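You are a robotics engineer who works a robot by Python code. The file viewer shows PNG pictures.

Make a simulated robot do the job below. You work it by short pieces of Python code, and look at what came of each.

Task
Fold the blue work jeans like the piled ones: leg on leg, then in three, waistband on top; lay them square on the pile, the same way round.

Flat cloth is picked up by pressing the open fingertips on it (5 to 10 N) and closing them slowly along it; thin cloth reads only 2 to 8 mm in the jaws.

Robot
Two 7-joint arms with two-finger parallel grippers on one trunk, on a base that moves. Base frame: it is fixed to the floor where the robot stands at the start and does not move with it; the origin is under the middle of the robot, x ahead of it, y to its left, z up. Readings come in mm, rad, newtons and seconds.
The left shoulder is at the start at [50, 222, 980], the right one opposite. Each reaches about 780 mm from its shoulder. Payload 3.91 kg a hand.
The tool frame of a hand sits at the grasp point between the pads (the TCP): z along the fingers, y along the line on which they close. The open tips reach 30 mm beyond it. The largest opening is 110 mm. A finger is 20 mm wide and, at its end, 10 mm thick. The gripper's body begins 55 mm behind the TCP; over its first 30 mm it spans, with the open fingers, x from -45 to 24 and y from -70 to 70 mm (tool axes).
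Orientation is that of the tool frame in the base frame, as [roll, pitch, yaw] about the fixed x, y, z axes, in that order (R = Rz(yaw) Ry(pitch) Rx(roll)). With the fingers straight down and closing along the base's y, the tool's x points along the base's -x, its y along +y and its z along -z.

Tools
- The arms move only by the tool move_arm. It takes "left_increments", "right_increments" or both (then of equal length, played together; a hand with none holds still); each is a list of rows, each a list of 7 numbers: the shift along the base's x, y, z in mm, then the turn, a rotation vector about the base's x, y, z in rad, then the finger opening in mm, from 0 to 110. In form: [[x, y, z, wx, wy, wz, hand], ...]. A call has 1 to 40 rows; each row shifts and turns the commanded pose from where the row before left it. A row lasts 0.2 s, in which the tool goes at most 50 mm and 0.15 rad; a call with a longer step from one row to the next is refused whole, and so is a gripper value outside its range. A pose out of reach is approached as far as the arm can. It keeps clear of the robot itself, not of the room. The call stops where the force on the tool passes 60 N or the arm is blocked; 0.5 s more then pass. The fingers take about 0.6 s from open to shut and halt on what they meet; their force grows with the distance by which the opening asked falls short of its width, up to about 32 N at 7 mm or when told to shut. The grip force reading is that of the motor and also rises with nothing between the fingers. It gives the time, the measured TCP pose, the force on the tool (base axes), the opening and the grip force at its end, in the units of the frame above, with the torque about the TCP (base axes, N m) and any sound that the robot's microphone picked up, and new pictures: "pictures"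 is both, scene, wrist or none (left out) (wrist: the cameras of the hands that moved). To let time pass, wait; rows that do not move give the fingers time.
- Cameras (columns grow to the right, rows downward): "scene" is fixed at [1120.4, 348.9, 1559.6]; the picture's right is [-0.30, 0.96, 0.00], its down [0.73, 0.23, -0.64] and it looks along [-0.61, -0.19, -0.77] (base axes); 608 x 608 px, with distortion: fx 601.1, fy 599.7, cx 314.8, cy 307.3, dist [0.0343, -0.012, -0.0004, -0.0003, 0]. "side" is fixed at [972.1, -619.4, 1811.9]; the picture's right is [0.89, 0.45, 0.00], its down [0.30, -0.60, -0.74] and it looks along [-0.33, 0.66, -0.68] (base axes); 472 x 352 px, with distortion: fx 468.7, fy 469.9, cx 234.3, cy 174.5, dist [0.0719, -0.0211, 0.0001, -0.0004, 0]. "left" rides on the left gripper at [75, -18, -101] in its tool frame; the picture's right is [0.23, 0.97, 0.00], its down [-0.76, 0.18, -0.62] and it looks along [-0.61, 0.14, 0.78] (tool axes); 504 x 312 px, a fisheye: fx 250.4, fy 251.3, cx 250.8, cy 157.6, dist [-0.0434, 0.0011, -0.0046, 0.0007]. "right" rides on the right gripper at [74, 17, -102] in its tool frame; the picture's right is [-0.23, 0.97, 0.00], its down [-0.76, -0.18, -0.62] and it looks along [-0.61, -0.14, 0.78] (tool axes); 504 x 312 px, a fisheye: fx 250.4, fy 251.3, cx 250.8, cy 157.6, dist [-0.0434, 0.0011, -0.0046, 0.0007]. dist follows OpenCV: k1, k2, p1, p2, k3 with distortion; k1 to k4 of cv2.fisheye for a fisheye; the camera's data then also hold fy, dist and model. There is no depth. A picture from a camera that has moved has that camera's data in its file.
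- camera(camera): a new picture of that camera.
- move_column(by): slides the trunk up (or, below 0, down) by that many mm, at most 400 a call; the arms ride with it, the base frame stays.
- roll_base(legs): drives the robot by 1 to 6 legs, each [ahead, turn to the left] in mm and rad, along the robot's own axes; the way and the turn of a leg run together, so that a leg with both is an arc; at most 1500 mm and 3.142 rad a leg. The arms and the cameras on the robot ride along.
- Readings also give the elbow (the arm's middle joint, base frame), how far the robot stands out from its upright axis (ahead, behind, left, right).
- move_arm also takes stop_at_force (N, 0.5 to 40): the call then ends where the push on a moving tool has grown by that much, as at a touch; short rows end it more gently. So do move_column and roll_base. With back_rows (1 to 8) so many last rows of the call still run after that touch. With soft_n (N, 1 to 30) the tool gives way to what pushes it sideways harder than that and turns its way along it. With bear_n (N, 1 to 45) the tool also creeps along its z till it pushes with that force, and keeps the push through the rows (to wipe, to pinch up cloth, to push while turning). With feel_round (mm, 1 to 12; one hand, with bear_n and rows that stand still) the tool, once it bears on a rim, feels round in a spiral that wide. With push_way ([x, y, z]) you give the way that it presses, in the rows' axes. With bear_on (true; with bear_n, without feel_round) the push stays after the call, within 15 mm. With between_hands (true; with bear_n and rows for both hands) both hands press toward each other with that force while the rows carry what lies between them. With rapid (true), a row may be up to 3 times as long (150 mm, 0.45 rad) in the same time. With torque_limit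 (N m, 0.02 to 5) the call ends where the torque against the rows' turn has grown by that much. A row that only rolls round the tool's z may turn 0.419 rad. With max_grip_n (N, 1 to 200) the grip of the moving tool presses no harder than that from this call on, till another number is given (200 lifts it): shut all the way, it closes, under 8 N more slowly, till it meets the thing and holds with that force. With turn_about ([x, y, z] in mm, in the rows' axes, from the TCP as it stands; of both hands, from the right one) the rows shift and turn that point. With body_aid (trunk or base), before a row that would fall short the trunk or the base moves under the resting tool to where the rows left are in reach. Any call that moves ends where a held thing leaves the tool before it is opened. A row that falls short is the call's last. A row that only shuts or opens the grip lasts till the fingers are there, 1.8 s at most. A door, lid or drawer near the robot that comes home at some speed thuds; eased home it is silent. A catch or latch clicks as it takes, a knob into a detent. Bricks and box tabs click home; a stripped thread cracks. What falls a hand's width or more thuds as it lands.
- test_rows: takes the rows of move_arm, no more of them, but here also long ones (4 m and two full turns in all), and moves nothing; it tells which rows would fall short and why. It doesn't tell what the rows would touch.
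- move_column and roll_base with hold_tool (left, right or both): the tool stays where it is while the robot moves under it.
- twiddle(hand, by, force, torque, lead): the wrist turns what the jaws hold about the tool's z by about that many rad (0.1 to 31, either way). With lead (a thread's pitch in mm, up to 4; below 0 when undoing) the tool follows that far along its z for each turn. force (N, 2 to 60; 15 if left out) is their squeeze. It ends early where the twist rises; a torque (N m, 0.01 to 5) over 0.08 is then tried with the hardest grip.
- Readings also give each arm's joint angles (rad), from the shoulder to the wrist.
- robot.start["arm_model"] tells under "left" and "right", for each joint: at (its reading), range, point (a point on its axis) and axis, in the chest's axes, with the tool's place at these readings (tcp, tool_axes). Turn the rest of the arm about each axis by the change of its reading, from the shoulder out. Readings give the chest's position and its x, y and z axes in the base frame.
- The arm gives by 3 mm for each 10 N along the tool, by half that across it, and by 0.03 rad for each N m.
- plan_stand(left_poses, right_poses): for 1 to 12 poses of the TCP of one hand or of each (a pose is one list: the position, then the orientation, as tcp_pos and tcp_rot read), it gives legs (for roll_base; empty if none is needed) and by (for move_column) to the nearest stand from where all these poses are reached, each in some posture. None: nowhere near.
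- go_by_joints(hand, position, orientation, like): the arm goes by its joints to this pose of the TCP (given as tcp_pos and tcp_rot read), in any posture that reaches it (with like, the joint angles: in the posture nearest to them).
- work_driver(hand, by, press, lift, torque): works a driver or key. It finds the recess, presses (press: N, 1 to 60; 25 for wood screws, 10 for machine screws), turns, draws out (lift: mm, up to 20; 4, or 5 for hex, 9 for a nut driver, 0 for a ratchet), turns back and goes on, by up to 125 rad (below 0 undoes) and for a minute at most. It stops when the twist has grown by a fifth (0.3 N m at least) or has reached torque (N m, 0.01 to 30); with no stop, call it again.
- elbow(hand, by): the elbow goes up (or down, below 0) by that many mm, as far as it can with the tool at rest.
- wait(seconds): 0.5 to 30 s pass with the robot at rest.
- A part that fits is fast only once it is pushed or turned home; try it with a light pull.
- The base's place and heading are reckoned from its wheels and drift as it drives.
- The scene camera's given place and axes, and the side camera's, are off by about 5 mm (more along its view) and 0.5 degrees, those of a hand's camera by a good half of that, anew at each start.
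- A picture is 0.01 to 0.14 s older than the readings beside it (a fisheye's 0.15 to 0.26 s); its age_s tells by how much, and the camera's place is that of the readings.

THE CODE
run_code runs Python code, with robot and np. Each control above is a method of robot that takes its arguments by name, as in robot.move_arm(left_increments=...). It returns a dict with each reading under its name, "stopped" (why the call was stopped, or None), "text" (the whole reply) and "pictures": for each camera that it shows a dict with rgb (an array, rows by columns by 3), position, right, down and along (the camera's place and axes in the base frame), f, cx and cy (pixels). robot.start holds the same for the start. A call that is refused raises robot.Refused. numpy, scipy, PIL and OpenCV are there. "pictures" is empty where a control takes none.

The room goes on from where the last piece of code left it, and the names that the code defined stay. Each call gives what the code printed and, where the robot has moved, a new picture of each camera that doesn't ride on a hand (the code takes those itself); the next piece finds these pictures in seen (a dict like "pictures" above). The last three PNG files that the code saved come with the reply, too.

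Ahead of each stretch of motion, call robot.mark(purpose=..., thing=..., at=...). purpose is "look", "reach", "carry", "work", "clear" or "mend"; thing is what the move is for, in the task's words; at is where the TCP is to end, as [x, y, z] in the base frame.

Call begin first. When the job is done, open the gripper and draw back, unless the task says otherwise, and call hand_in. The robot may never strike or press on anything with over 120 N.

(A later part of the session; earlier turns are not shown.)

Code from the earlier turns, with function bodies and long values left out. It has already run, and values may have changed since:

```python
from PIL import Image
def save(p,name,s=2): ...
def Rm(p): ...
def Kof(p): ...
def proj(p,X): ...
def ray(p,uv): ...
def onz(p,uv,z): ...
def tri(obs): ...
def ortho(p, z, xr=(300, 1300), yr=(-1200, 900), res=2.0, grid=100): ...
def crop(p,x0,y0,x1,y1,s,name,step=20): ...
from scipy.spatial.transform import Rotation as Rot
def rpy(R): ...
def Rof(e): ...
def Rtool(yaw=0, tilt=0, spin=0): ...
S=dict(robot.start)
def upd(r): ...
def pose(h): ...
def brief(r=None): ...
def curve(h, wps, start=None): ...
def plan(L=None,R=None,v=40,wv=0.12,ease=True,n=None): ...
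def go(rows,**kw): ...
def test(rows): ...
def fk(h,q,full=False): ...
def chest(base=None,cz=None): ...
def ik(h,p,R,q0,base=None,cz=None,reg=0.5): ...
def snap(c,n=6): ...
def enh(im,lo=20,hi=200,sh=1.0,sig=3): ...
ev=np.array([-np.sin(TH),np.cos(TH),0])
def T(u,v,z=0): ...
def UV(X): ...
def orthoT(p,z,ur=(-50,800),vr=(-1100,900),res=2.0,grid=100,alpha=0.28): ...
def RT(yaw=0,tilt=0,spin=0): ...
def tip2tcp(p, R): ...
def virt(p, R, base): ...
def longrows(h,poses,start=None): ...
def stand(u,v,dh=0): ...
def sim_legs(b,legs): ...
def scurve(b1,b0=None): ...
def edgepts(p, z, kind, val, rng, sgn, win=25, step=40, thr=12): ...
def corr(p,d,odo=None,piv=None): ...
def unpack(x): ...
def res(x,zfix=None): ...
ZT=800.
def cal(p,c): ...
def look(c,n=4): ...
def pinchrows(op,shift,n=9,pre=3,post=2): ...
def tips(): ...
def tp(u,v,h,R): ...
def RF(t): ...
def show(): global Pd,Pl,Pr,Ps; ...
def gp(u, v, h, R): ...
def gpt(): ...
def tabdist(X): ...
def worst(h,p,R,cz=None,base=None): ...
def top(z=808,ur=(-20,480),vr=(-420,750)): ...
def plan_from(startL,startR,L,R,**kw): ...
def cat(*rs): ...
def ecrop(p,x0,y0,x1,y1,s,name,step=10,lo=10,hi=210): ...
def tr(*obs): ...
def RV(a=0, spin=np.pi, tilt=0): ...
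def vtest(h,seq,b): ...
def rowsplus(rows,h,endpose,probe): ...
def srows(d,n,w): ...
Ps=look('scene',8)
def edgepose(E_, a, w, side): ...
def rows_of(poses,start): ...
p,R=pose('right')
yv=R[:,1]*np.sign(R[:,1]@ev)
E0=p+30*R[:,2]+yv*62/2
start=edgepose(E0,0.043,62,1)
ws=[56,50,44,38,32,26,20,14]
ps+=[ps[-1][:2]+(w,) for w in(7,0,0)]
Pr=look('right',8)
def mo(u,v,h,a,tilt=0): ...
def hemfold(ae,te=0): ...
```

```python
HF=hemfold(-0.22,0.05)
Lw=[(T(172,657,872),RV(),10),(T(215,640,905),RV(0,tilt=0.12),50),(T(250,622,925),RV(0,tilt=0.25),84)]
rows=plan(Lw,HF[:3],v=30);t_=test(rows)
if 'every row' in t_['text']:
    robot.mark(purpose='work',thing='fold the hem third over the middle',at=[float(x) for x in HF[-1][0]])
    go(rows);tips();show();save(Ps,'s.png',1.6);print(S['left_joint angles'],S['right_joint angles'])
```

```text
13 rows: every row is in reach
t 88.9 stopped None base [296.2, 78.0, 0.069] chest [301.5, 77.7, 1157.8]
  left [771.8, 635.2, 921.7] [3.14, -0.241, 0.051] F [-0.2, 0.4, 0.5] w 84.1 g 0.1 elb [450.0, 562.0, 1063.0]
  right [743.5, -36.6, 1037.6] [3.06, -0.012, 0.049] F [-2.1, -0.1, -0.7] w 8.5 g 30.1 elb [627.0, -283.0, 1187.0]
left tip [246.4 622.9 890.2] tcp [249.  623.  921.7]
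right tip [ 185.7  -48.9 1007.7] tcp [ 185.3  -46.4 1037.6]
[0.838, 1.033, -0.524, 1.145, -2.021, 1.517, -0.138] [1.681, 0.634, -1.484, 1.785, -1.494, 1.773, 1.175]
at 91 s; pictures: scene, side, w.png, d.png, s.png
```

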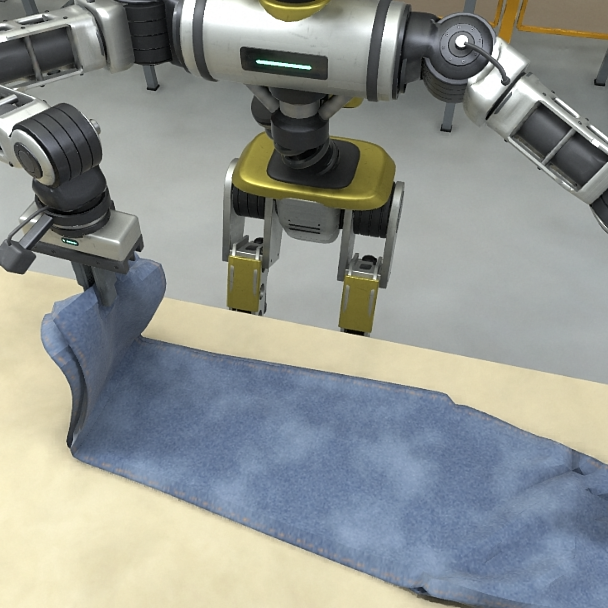

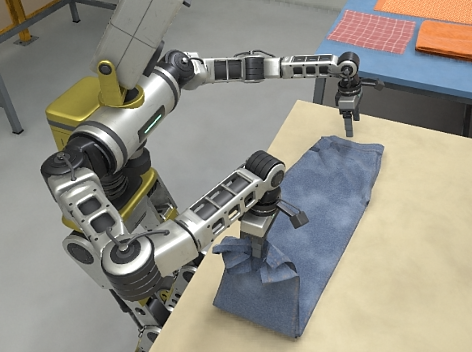

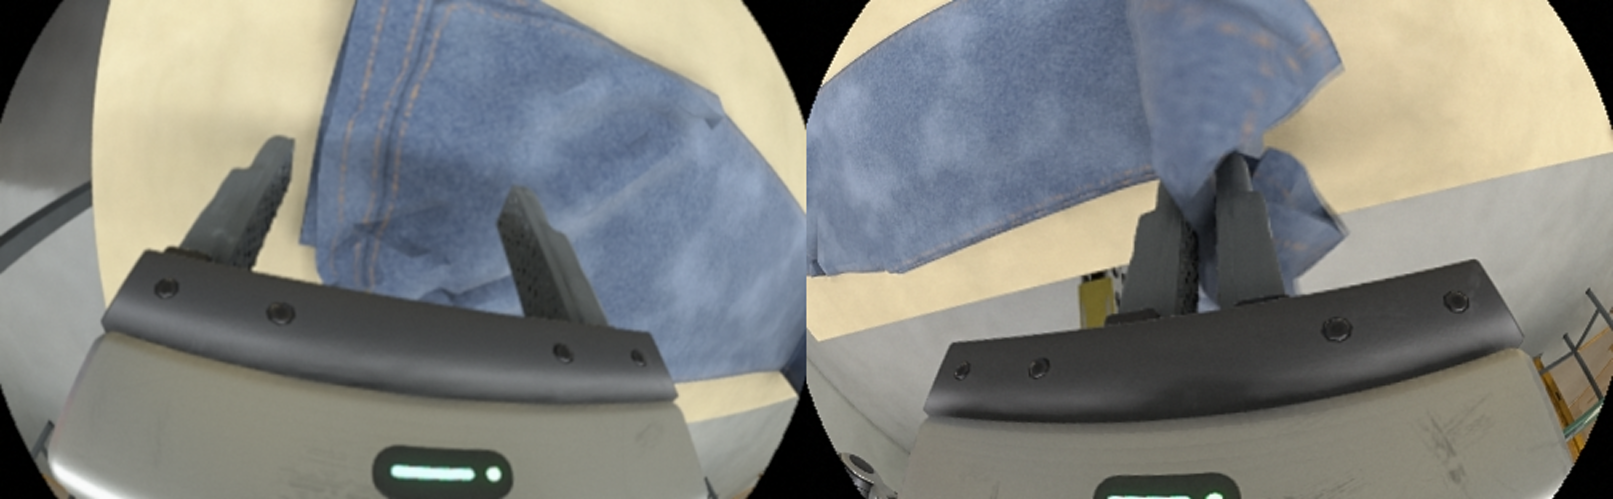

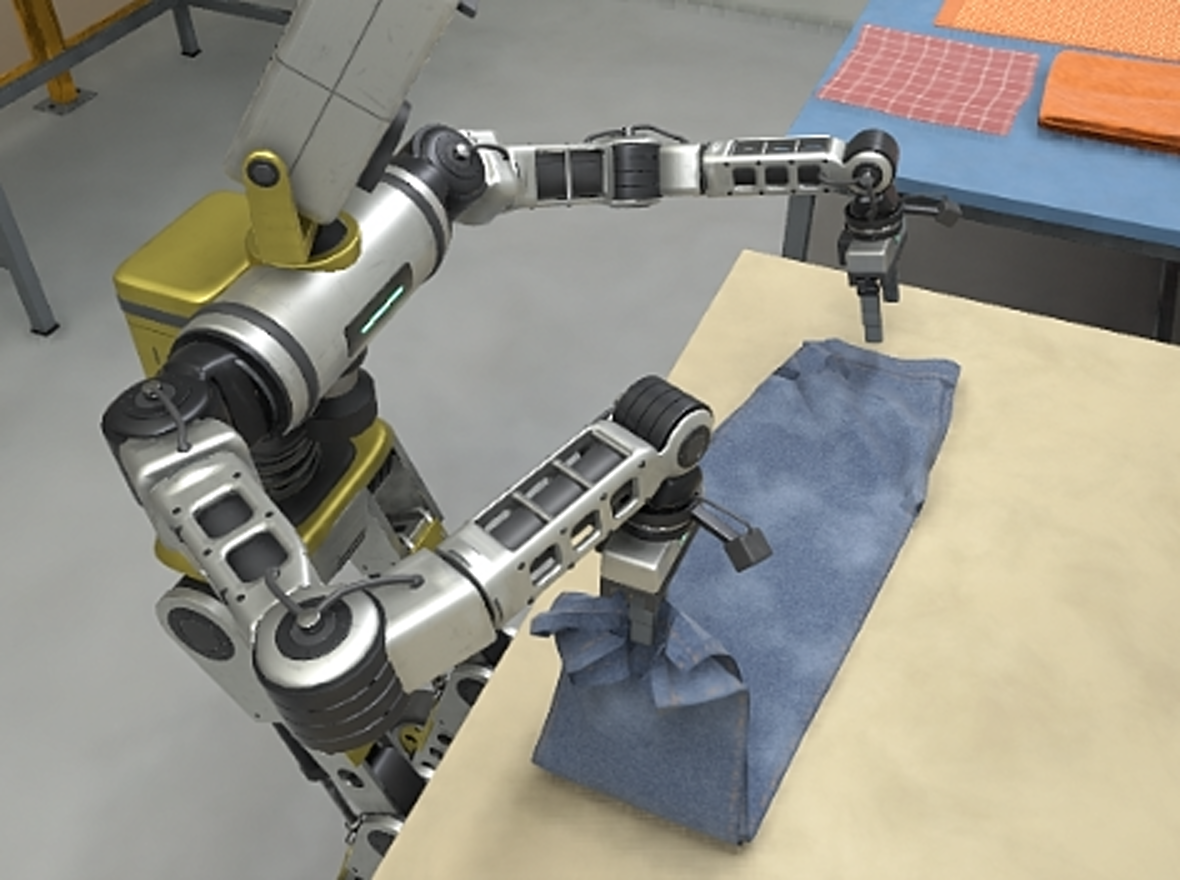

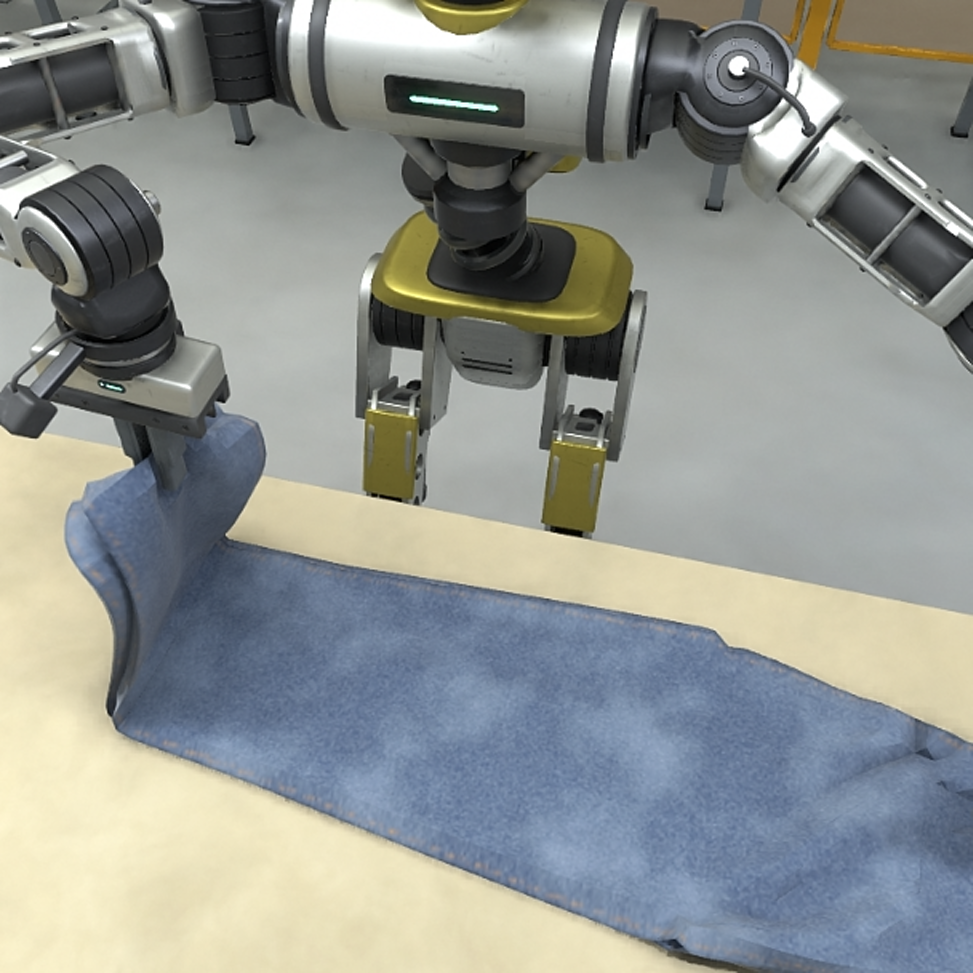

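```python
rows=plan(R=HF[3:5]+[mo(187,203,32,-0.22,0.05)],v=30);t_=test(rows)
if 'every row' in t_['text']:
    go(rows);tips();show();top(812,(0,450),(-200,750))
```

```text
12 rows: every row is in reach
t 93.9 stopped None base [296.2, 78.0, 0.069] chest [301.4, 77.8, 1157.9]
  left [771.8, 635.2, 921.5] [3.14, -0.241, 0.052] F [-0.1, 0.4, 0.1] w 84.1 g 0.0 elb [450.0, 562.0, 1063.0]
  right [730.0, 219.7, 861.3] [2.916, -0.051, 0.068] F [-1.6, -1.0, 0.2] w 8.5 g 29.4 elb [628.0, -6.0, 1106.0]
left tip [246.4 622.9 890. ] tcp [249.  623.  921.5]
right tip [176.9 203.4 831.6] tcp [185.3 210.2 861.3]
at 94 s; pictures: scene, side, w.png, d.png, o.png
```

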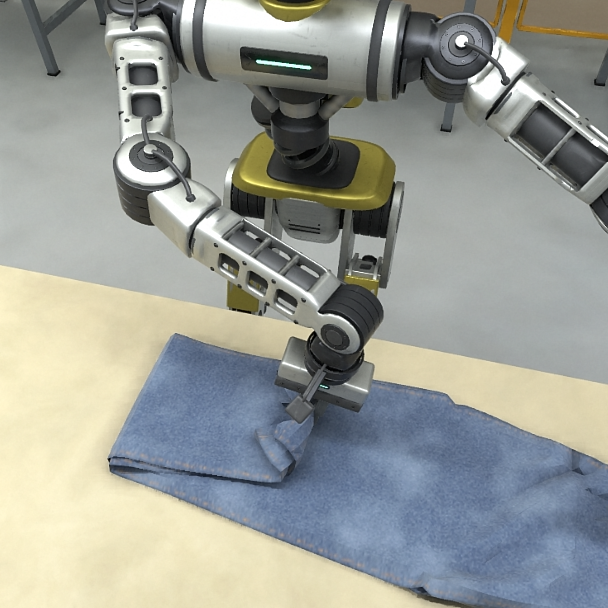

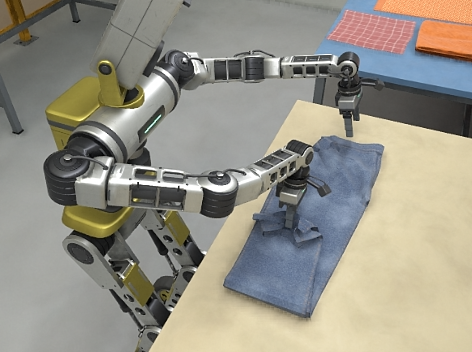

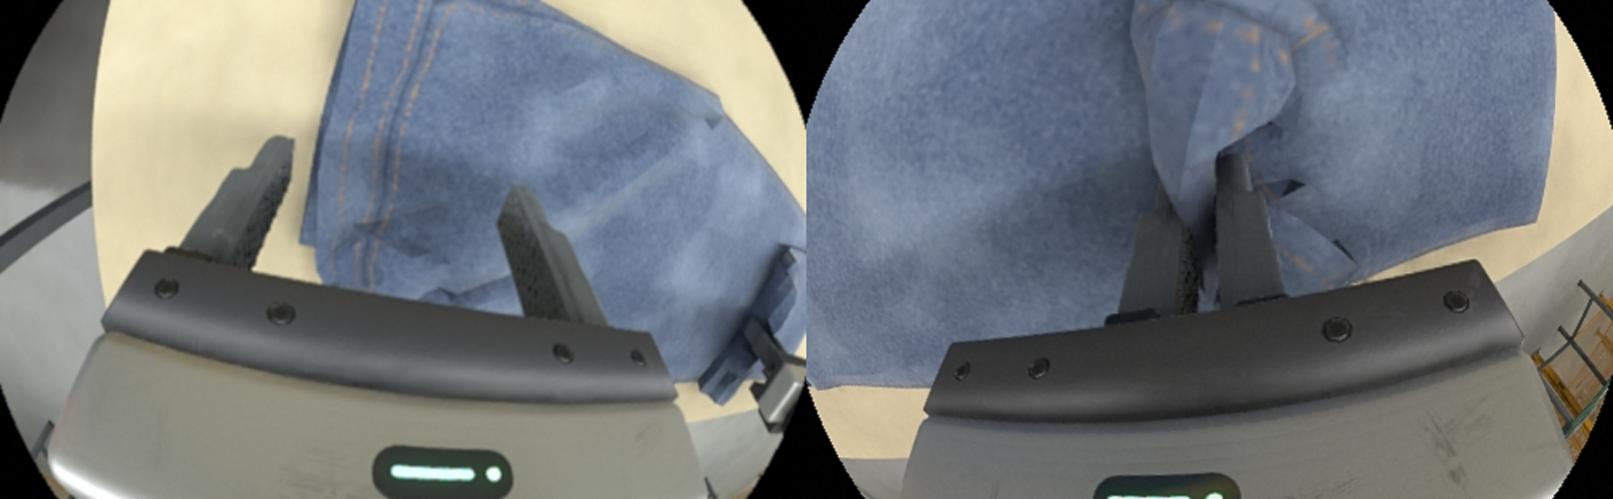

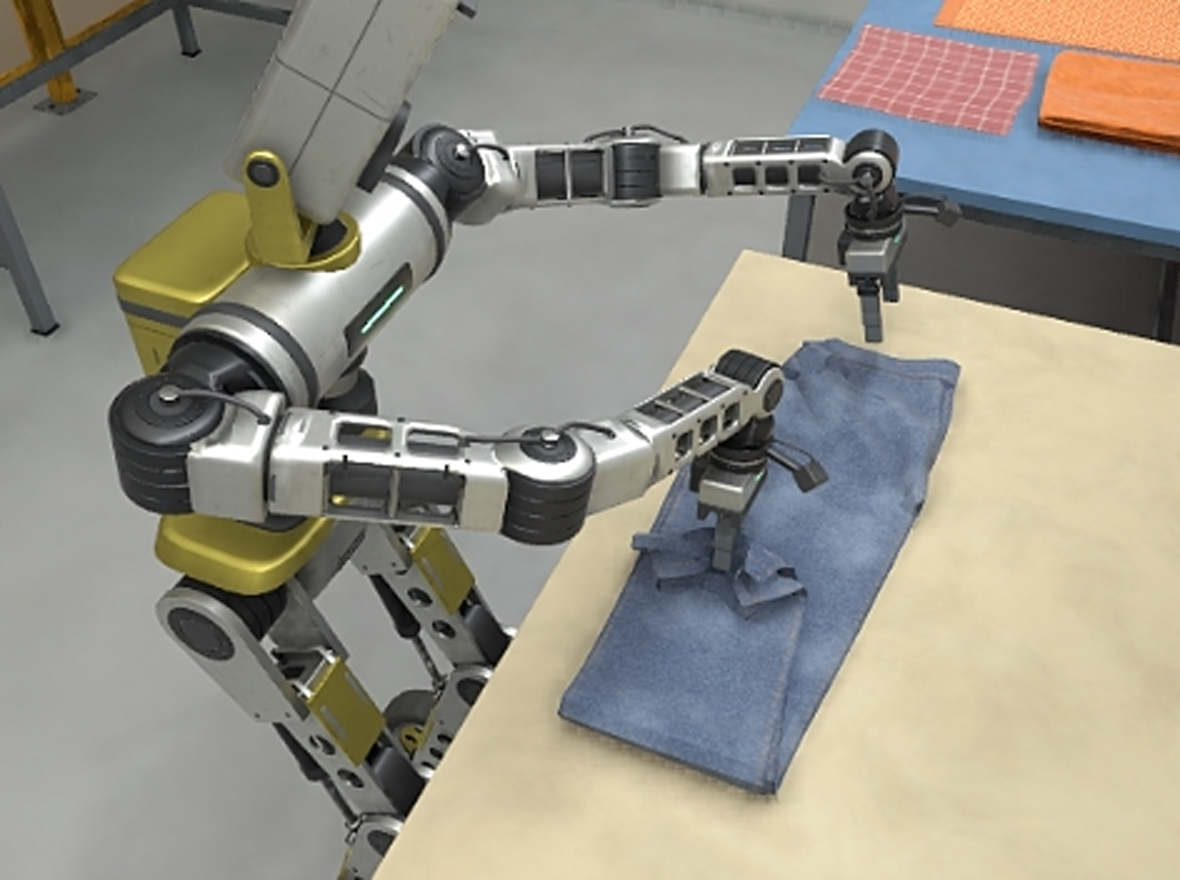

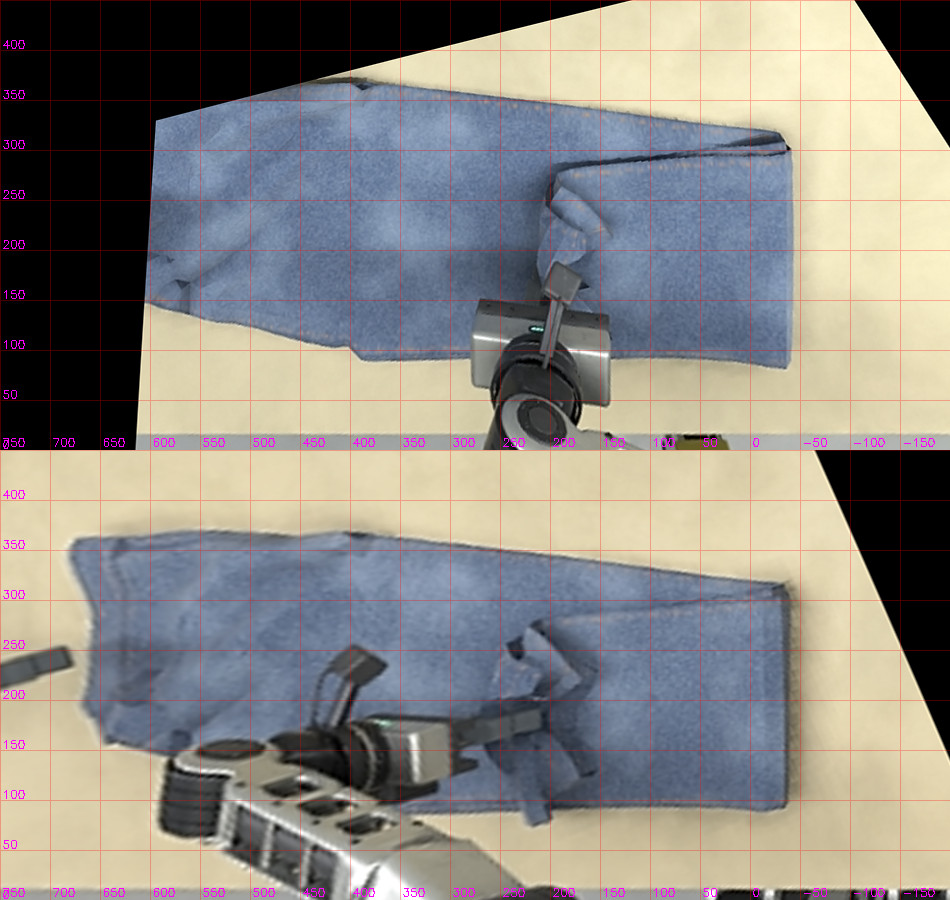

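```python
p,R=pose('right')
def outerpose(v,h,a,w,u=186):
    return edgepose(T(u,v,ZT+h),a,w,-1)+(w,)
ps=[outerpose(200,30,-0.17,26),outerpose(202,29,-0.1,48),outerpose(205,28,-0.03,70),outerpose(210,27,0.04,90),outerpose(220,27,0.12,100)]
rows={'right_increments':rows_of(ps,(p,R))};t_=test(rows)
if 'every row' in t_['text']:
    robot.mark(purpose='clear',thing='let go of the hems',at=[float(x) for x in ps[-1][0]])
    go(rows);tips();show();top(812,(0,450),(-200,750))
```

```text
5 rows: every row is in reach
t 95.5 stopped None base [296.2, 78.0, 0.069] chest [301.3, 78.1, 1157.8]
  left [771.7, 635.4, 921.3] [3.14, -0.241, 0.052] F [0.2, 0.5, 0.4] w 84.1 g 0.1 elb [450.0, 562.0, 1063.0]
  right [728.6, 275.7, 863.0] [-3.025, 0.005, 0.058] F [1.0, -1.7, 0.8] w 100.1 g 0.1 elb [628.0, -13.0, 1093.0]
left tip [246.3 623.1 889.8] tcp [248.9 623.2 921.3]
right tip [186.7 269.7 833.2] tcp [186.9 266.2 863. ]
at 96 s; pictures: scene, side, w.png, d.png, o.png
```

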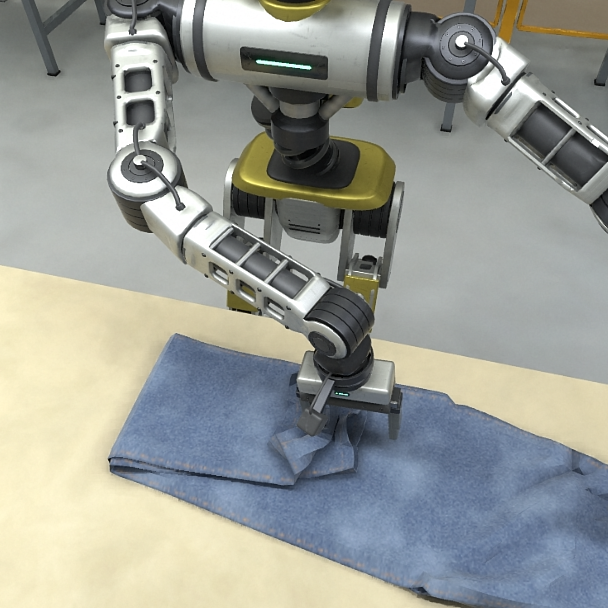

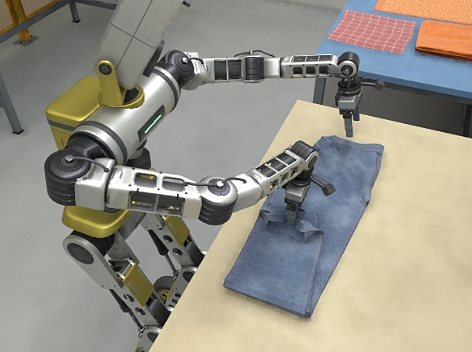

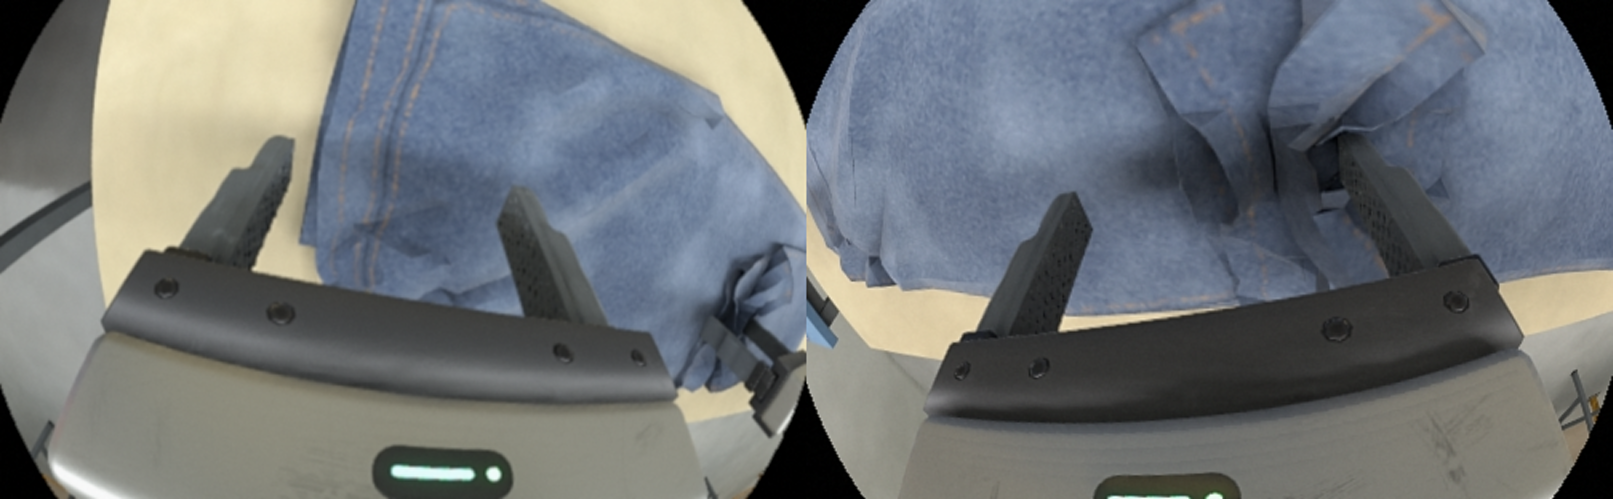

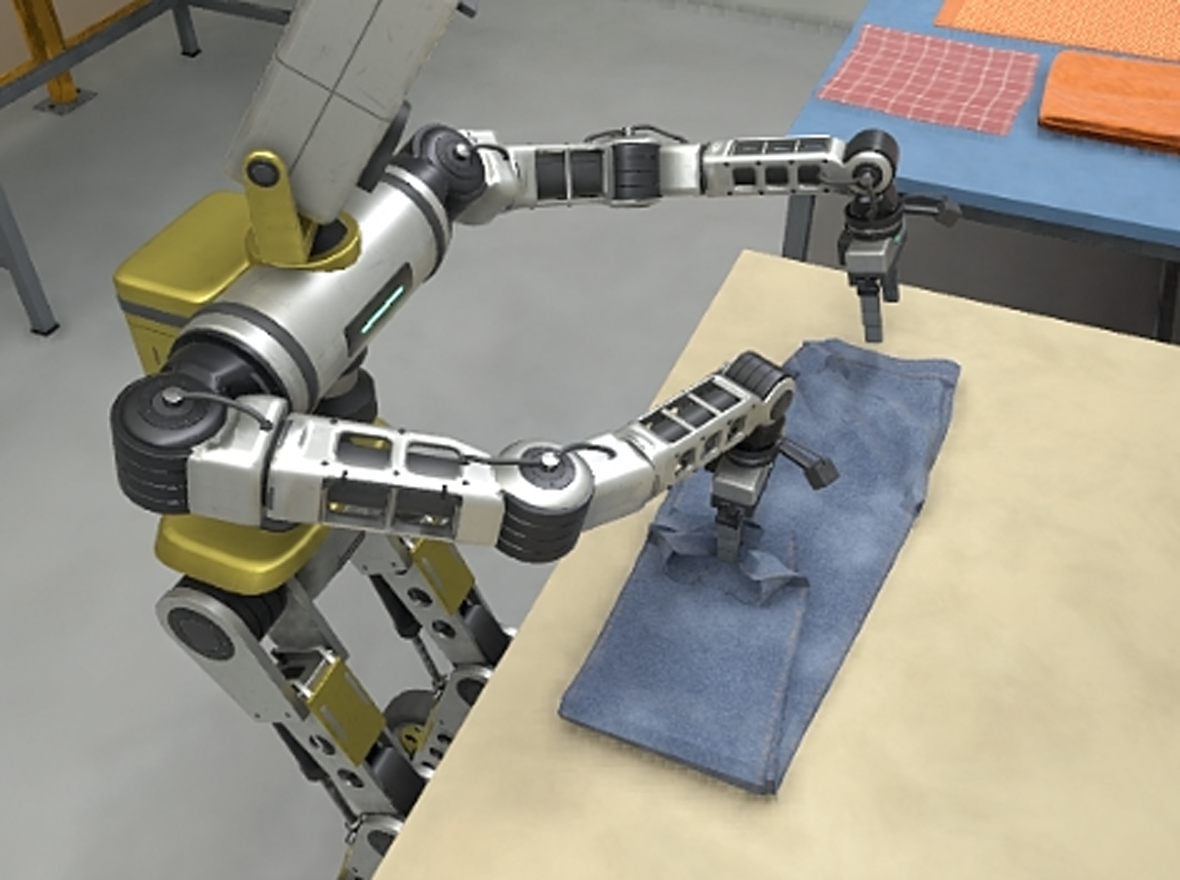

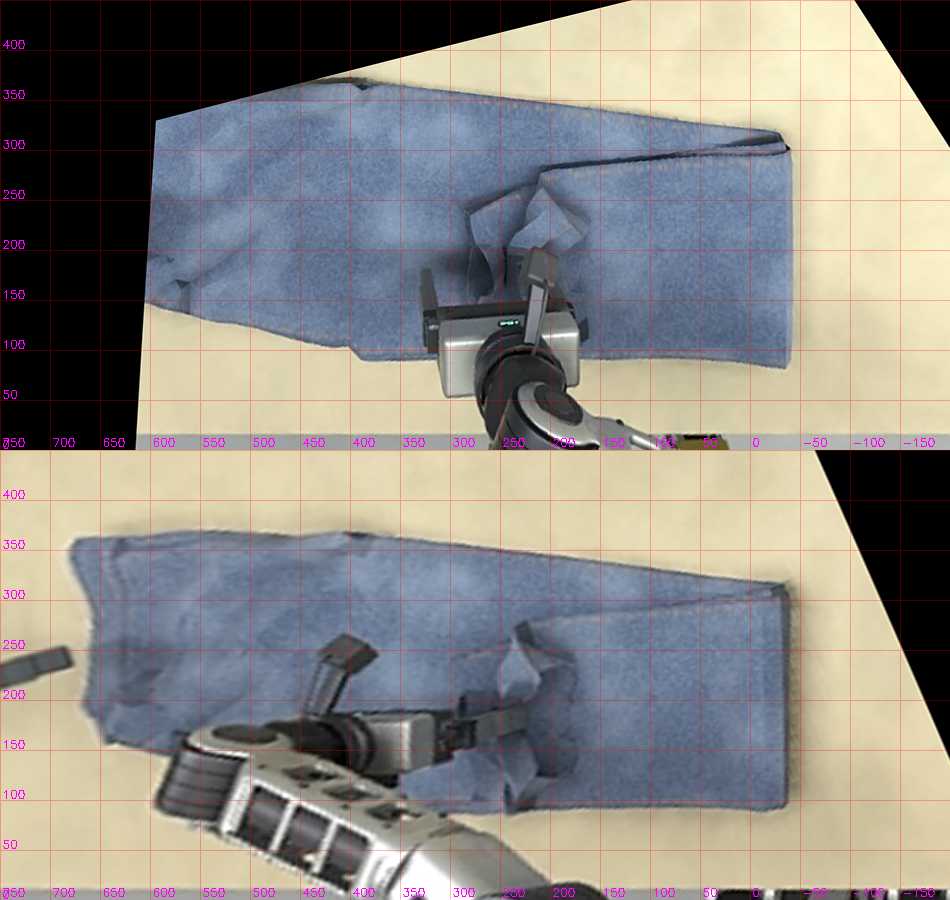

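```python
p,R=pose('right')
ps=[outerpose(232,24,0.18,100),outerpose(246,21,0.24,100),outerpose(260,19,0.30,100),outerpose(274,18,0.36,100),outerpose(286,19,0.42,100)]
rows={'right_increments':rows_of(ps,(p,R))};t_=test(rows)
if 'every row' in t_['text']:
    robot.mark(purpose='work',thing='smooth the hems flat',at=[float(x) for x in ps[-1][0]])
    go(rows);tips();show();top(812,(0,450),(-200,750))
```

```text
5 rows: every row is in reach
t 97.7 stopped None base [296.2, 78.0, 0.069] chest [301.4, 77.9, 1157.8]
  left [771.7, 635.3, 921.4] [3.14, -0.241, 0.052] F [-0.2, 0.0, 0.5] w 84.1 g 0.1 elb [450.0, 562.0, 1063.0]
  right [724.8, 328.9, 867.3] [-2.718, 0.002, 0.047] F [0.2, -1.3, 1.2] w 100.1 g 0.0 elb [624.1, -16.0, 1074.0]
left tip [246.3 623.  889.9] tcp [248.9 623.1 921.4]
right tip [185.9 331.9 840. ] tcp [185.9 319.6 867.3]
at 98 s; pictures: scene, side, w.png, d.png, o.png
```

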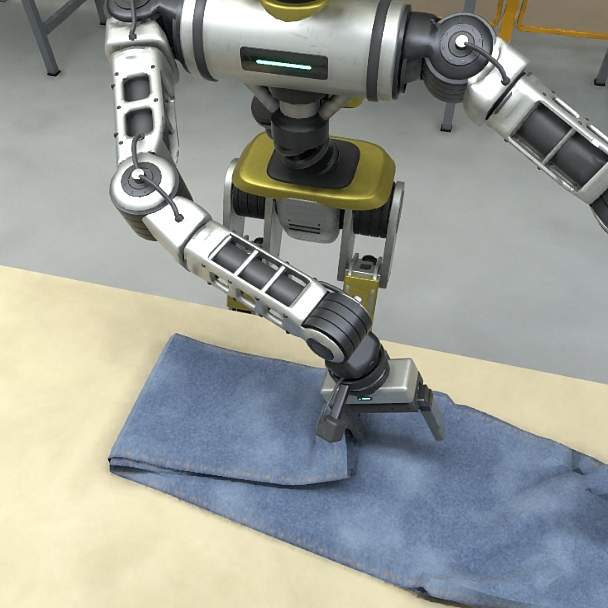

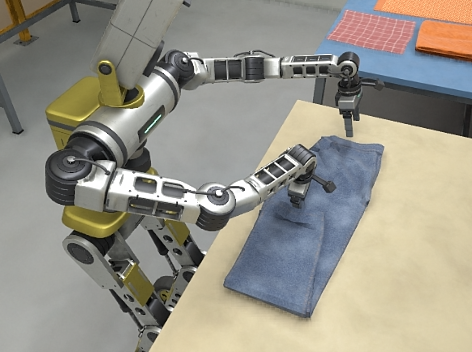

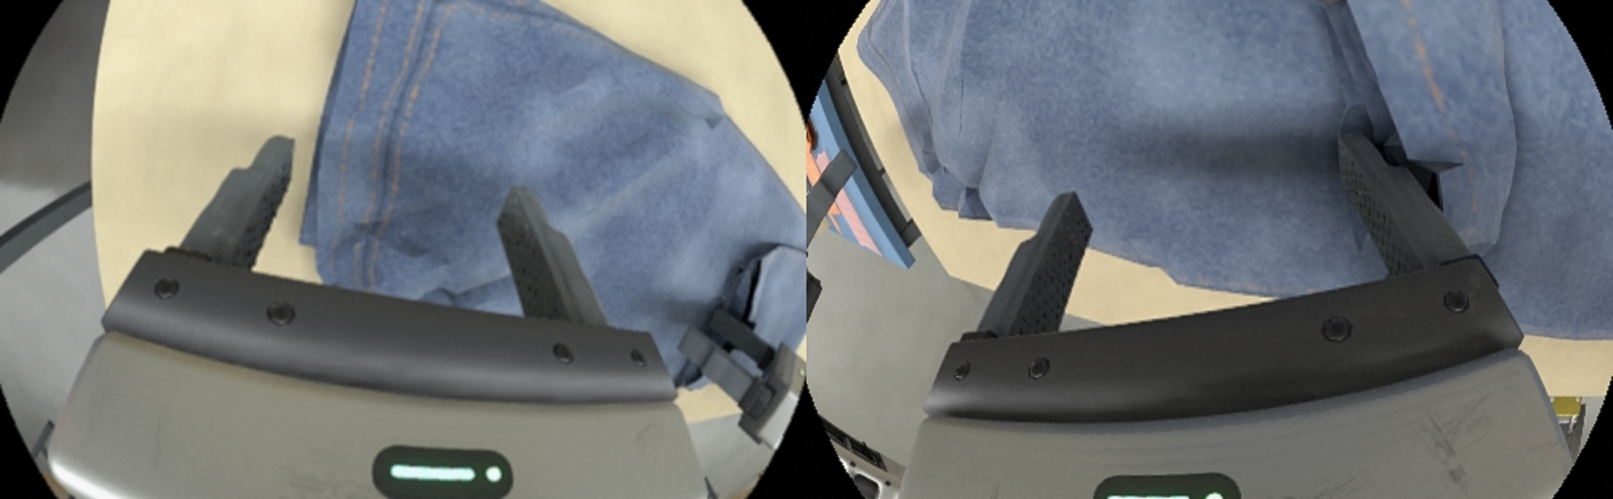

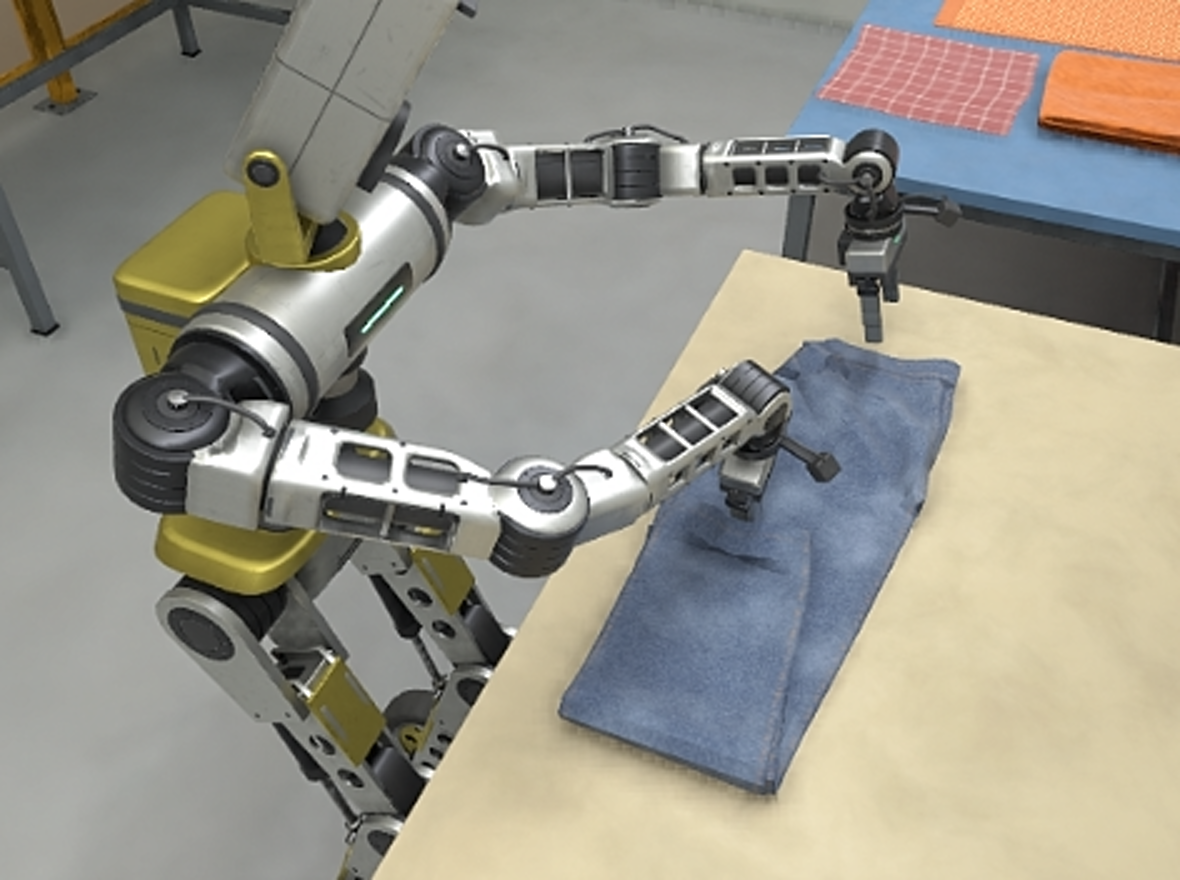

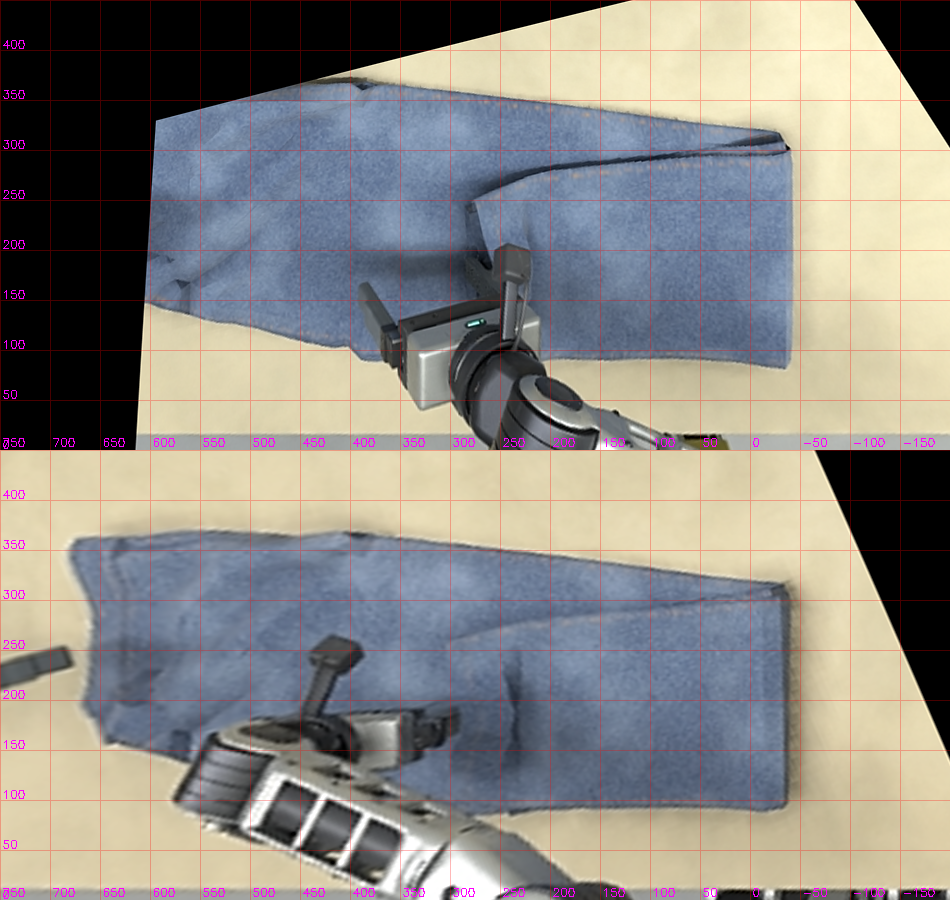

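```python
Pl=look('left',8)
Image.fromarray(enh(orthoT(Pl,805,(120,380),(500,740),0.3,20,0.15),10,210,0.5,4)).save('o.png')
```

```text
at 98 s; pictures: o.png
```

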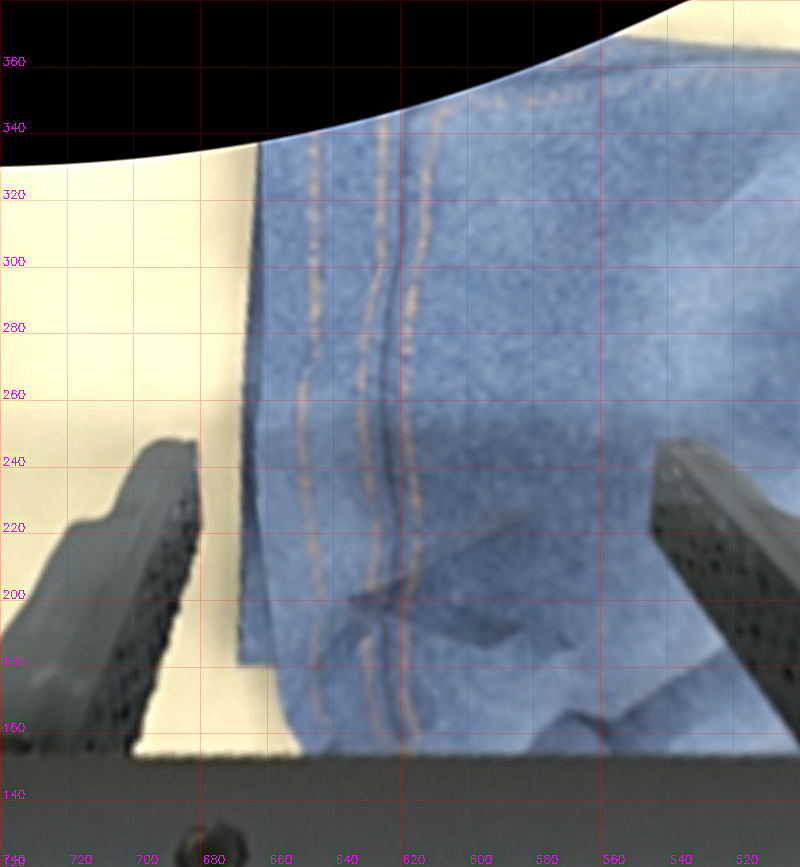

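```python
UW=258;WO=76;DH=4.6
pL,RL=edgepose(T(UW,597,ZT+11),-DH/(WO+10),WO,-1)
Lw=[(T(252,628,905),RV(-0.02,tilt=0.12),WO),(pL+[0,0,35],RL,WO),(pL,RL,WO)]
Rw=[(T(186,322,915),RV(0.38),100),(T(195,100,990),RV(0.1),90),(T(190,-190,975),RV(0,tilt=0.2),80)]
rows=plan(Lw,Rw,v=42);t_=test(rows)
def waistfold(ae,te=0,u=UW):
    return [mo(u,566,62,-0.15),mo(u,470,160,-0.05),mo(u,312,238,ae*0.4,te*0.3),mo(u,180,190,ae*0.7,te*0.6),mo(u,78,110,ae,te),mo(u,32,42,ae,te)]
for ae,te in[(0.2,0.05),(0.1,0.1),(0.3,0.2)]:
    print(robot.test_rows(**rowsplus(rows,'left',(pL,RL),[(pL-[0,0,8],RL)]+[x[:2] for x in waistfold(ae,te)]))['text'][:250])
if 'every row' in t_['text']:
    robot.mark(purpose='reach',thing='waistband, both layers',at=[float(x) for x in pL-[0,0,6]])
    go(rows)
    r=go({'left_increments':[[0,0,0,0,0,0,float(WO)]]*6},bear_n=9,push_way=[0,0,-1]);tips();print(S['left_ft_torque'])
    show();top(812,(0,450),(-200,750))
```

```text
16 rows: every row is in reach
left hand would fall short: row 23 (row 23: the arm would meet the other arm; short by 10.0 mm and 0.0 rad; the last pose is in reach with the trunk moved by -50.0 mm; with body_aid the robot looks for a place from which the rows are in reach)
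every row is in reach
left hand would fall short: row 23 (row 23: the arm would meet the other arm; short by 21.0 mm and 0.0 rad; the last pose is in reach with the trunk moved by -100.0 mm; with body_aid the robot looks for a place from which the rows are in reach)
t 101.8 stopped None base [296.2, 78.0, 0.069] chest [301.3, 78.0, 1159.9]
  left [780.7, 649.3, 838.5] [3.089, -0.007, 0.059] F [1.0, 0.4, 0.2] w 76.0 g 0.2 elb [540.0, 503.0, 1074.0]
  right [754.9, -180.0, 974.0] [-3.14, -0.204, 0.052] F [-0.1, 0.7, 0.1] w 80.3 g 0.0 elb [522.0, -395.0, 1154.1]
t 103.1 stopped None base [296.2, 78.0, 0.069] chest [301.0, 77.4, 1159.9]
  left [780.8, 649.0, 833.5] [3.084, -0.003, 0.052] F [0.7, 1.2, 6.9] w 75.8 g 0.0 elb [552.0, 493.0, 1081.0]
  right [755.5, -180.1, 974.2] [-3.14, -0.204, 0.052] F [-0.4, 0.8, -0.1] w 80.3 g 0.1 elb [522.0, -395.0, 1154.1]
left tip [258.8 634.5 803.5] tcp [258.7 636.3 833.5]
right tip [ 186.  -190.3  942.8] tcp [ 189.7 -190.4  974.2]
[-0.42, 0.1, -0.05]
at 103 s; pictures: scene, side, w.png, d.png, o.png
```

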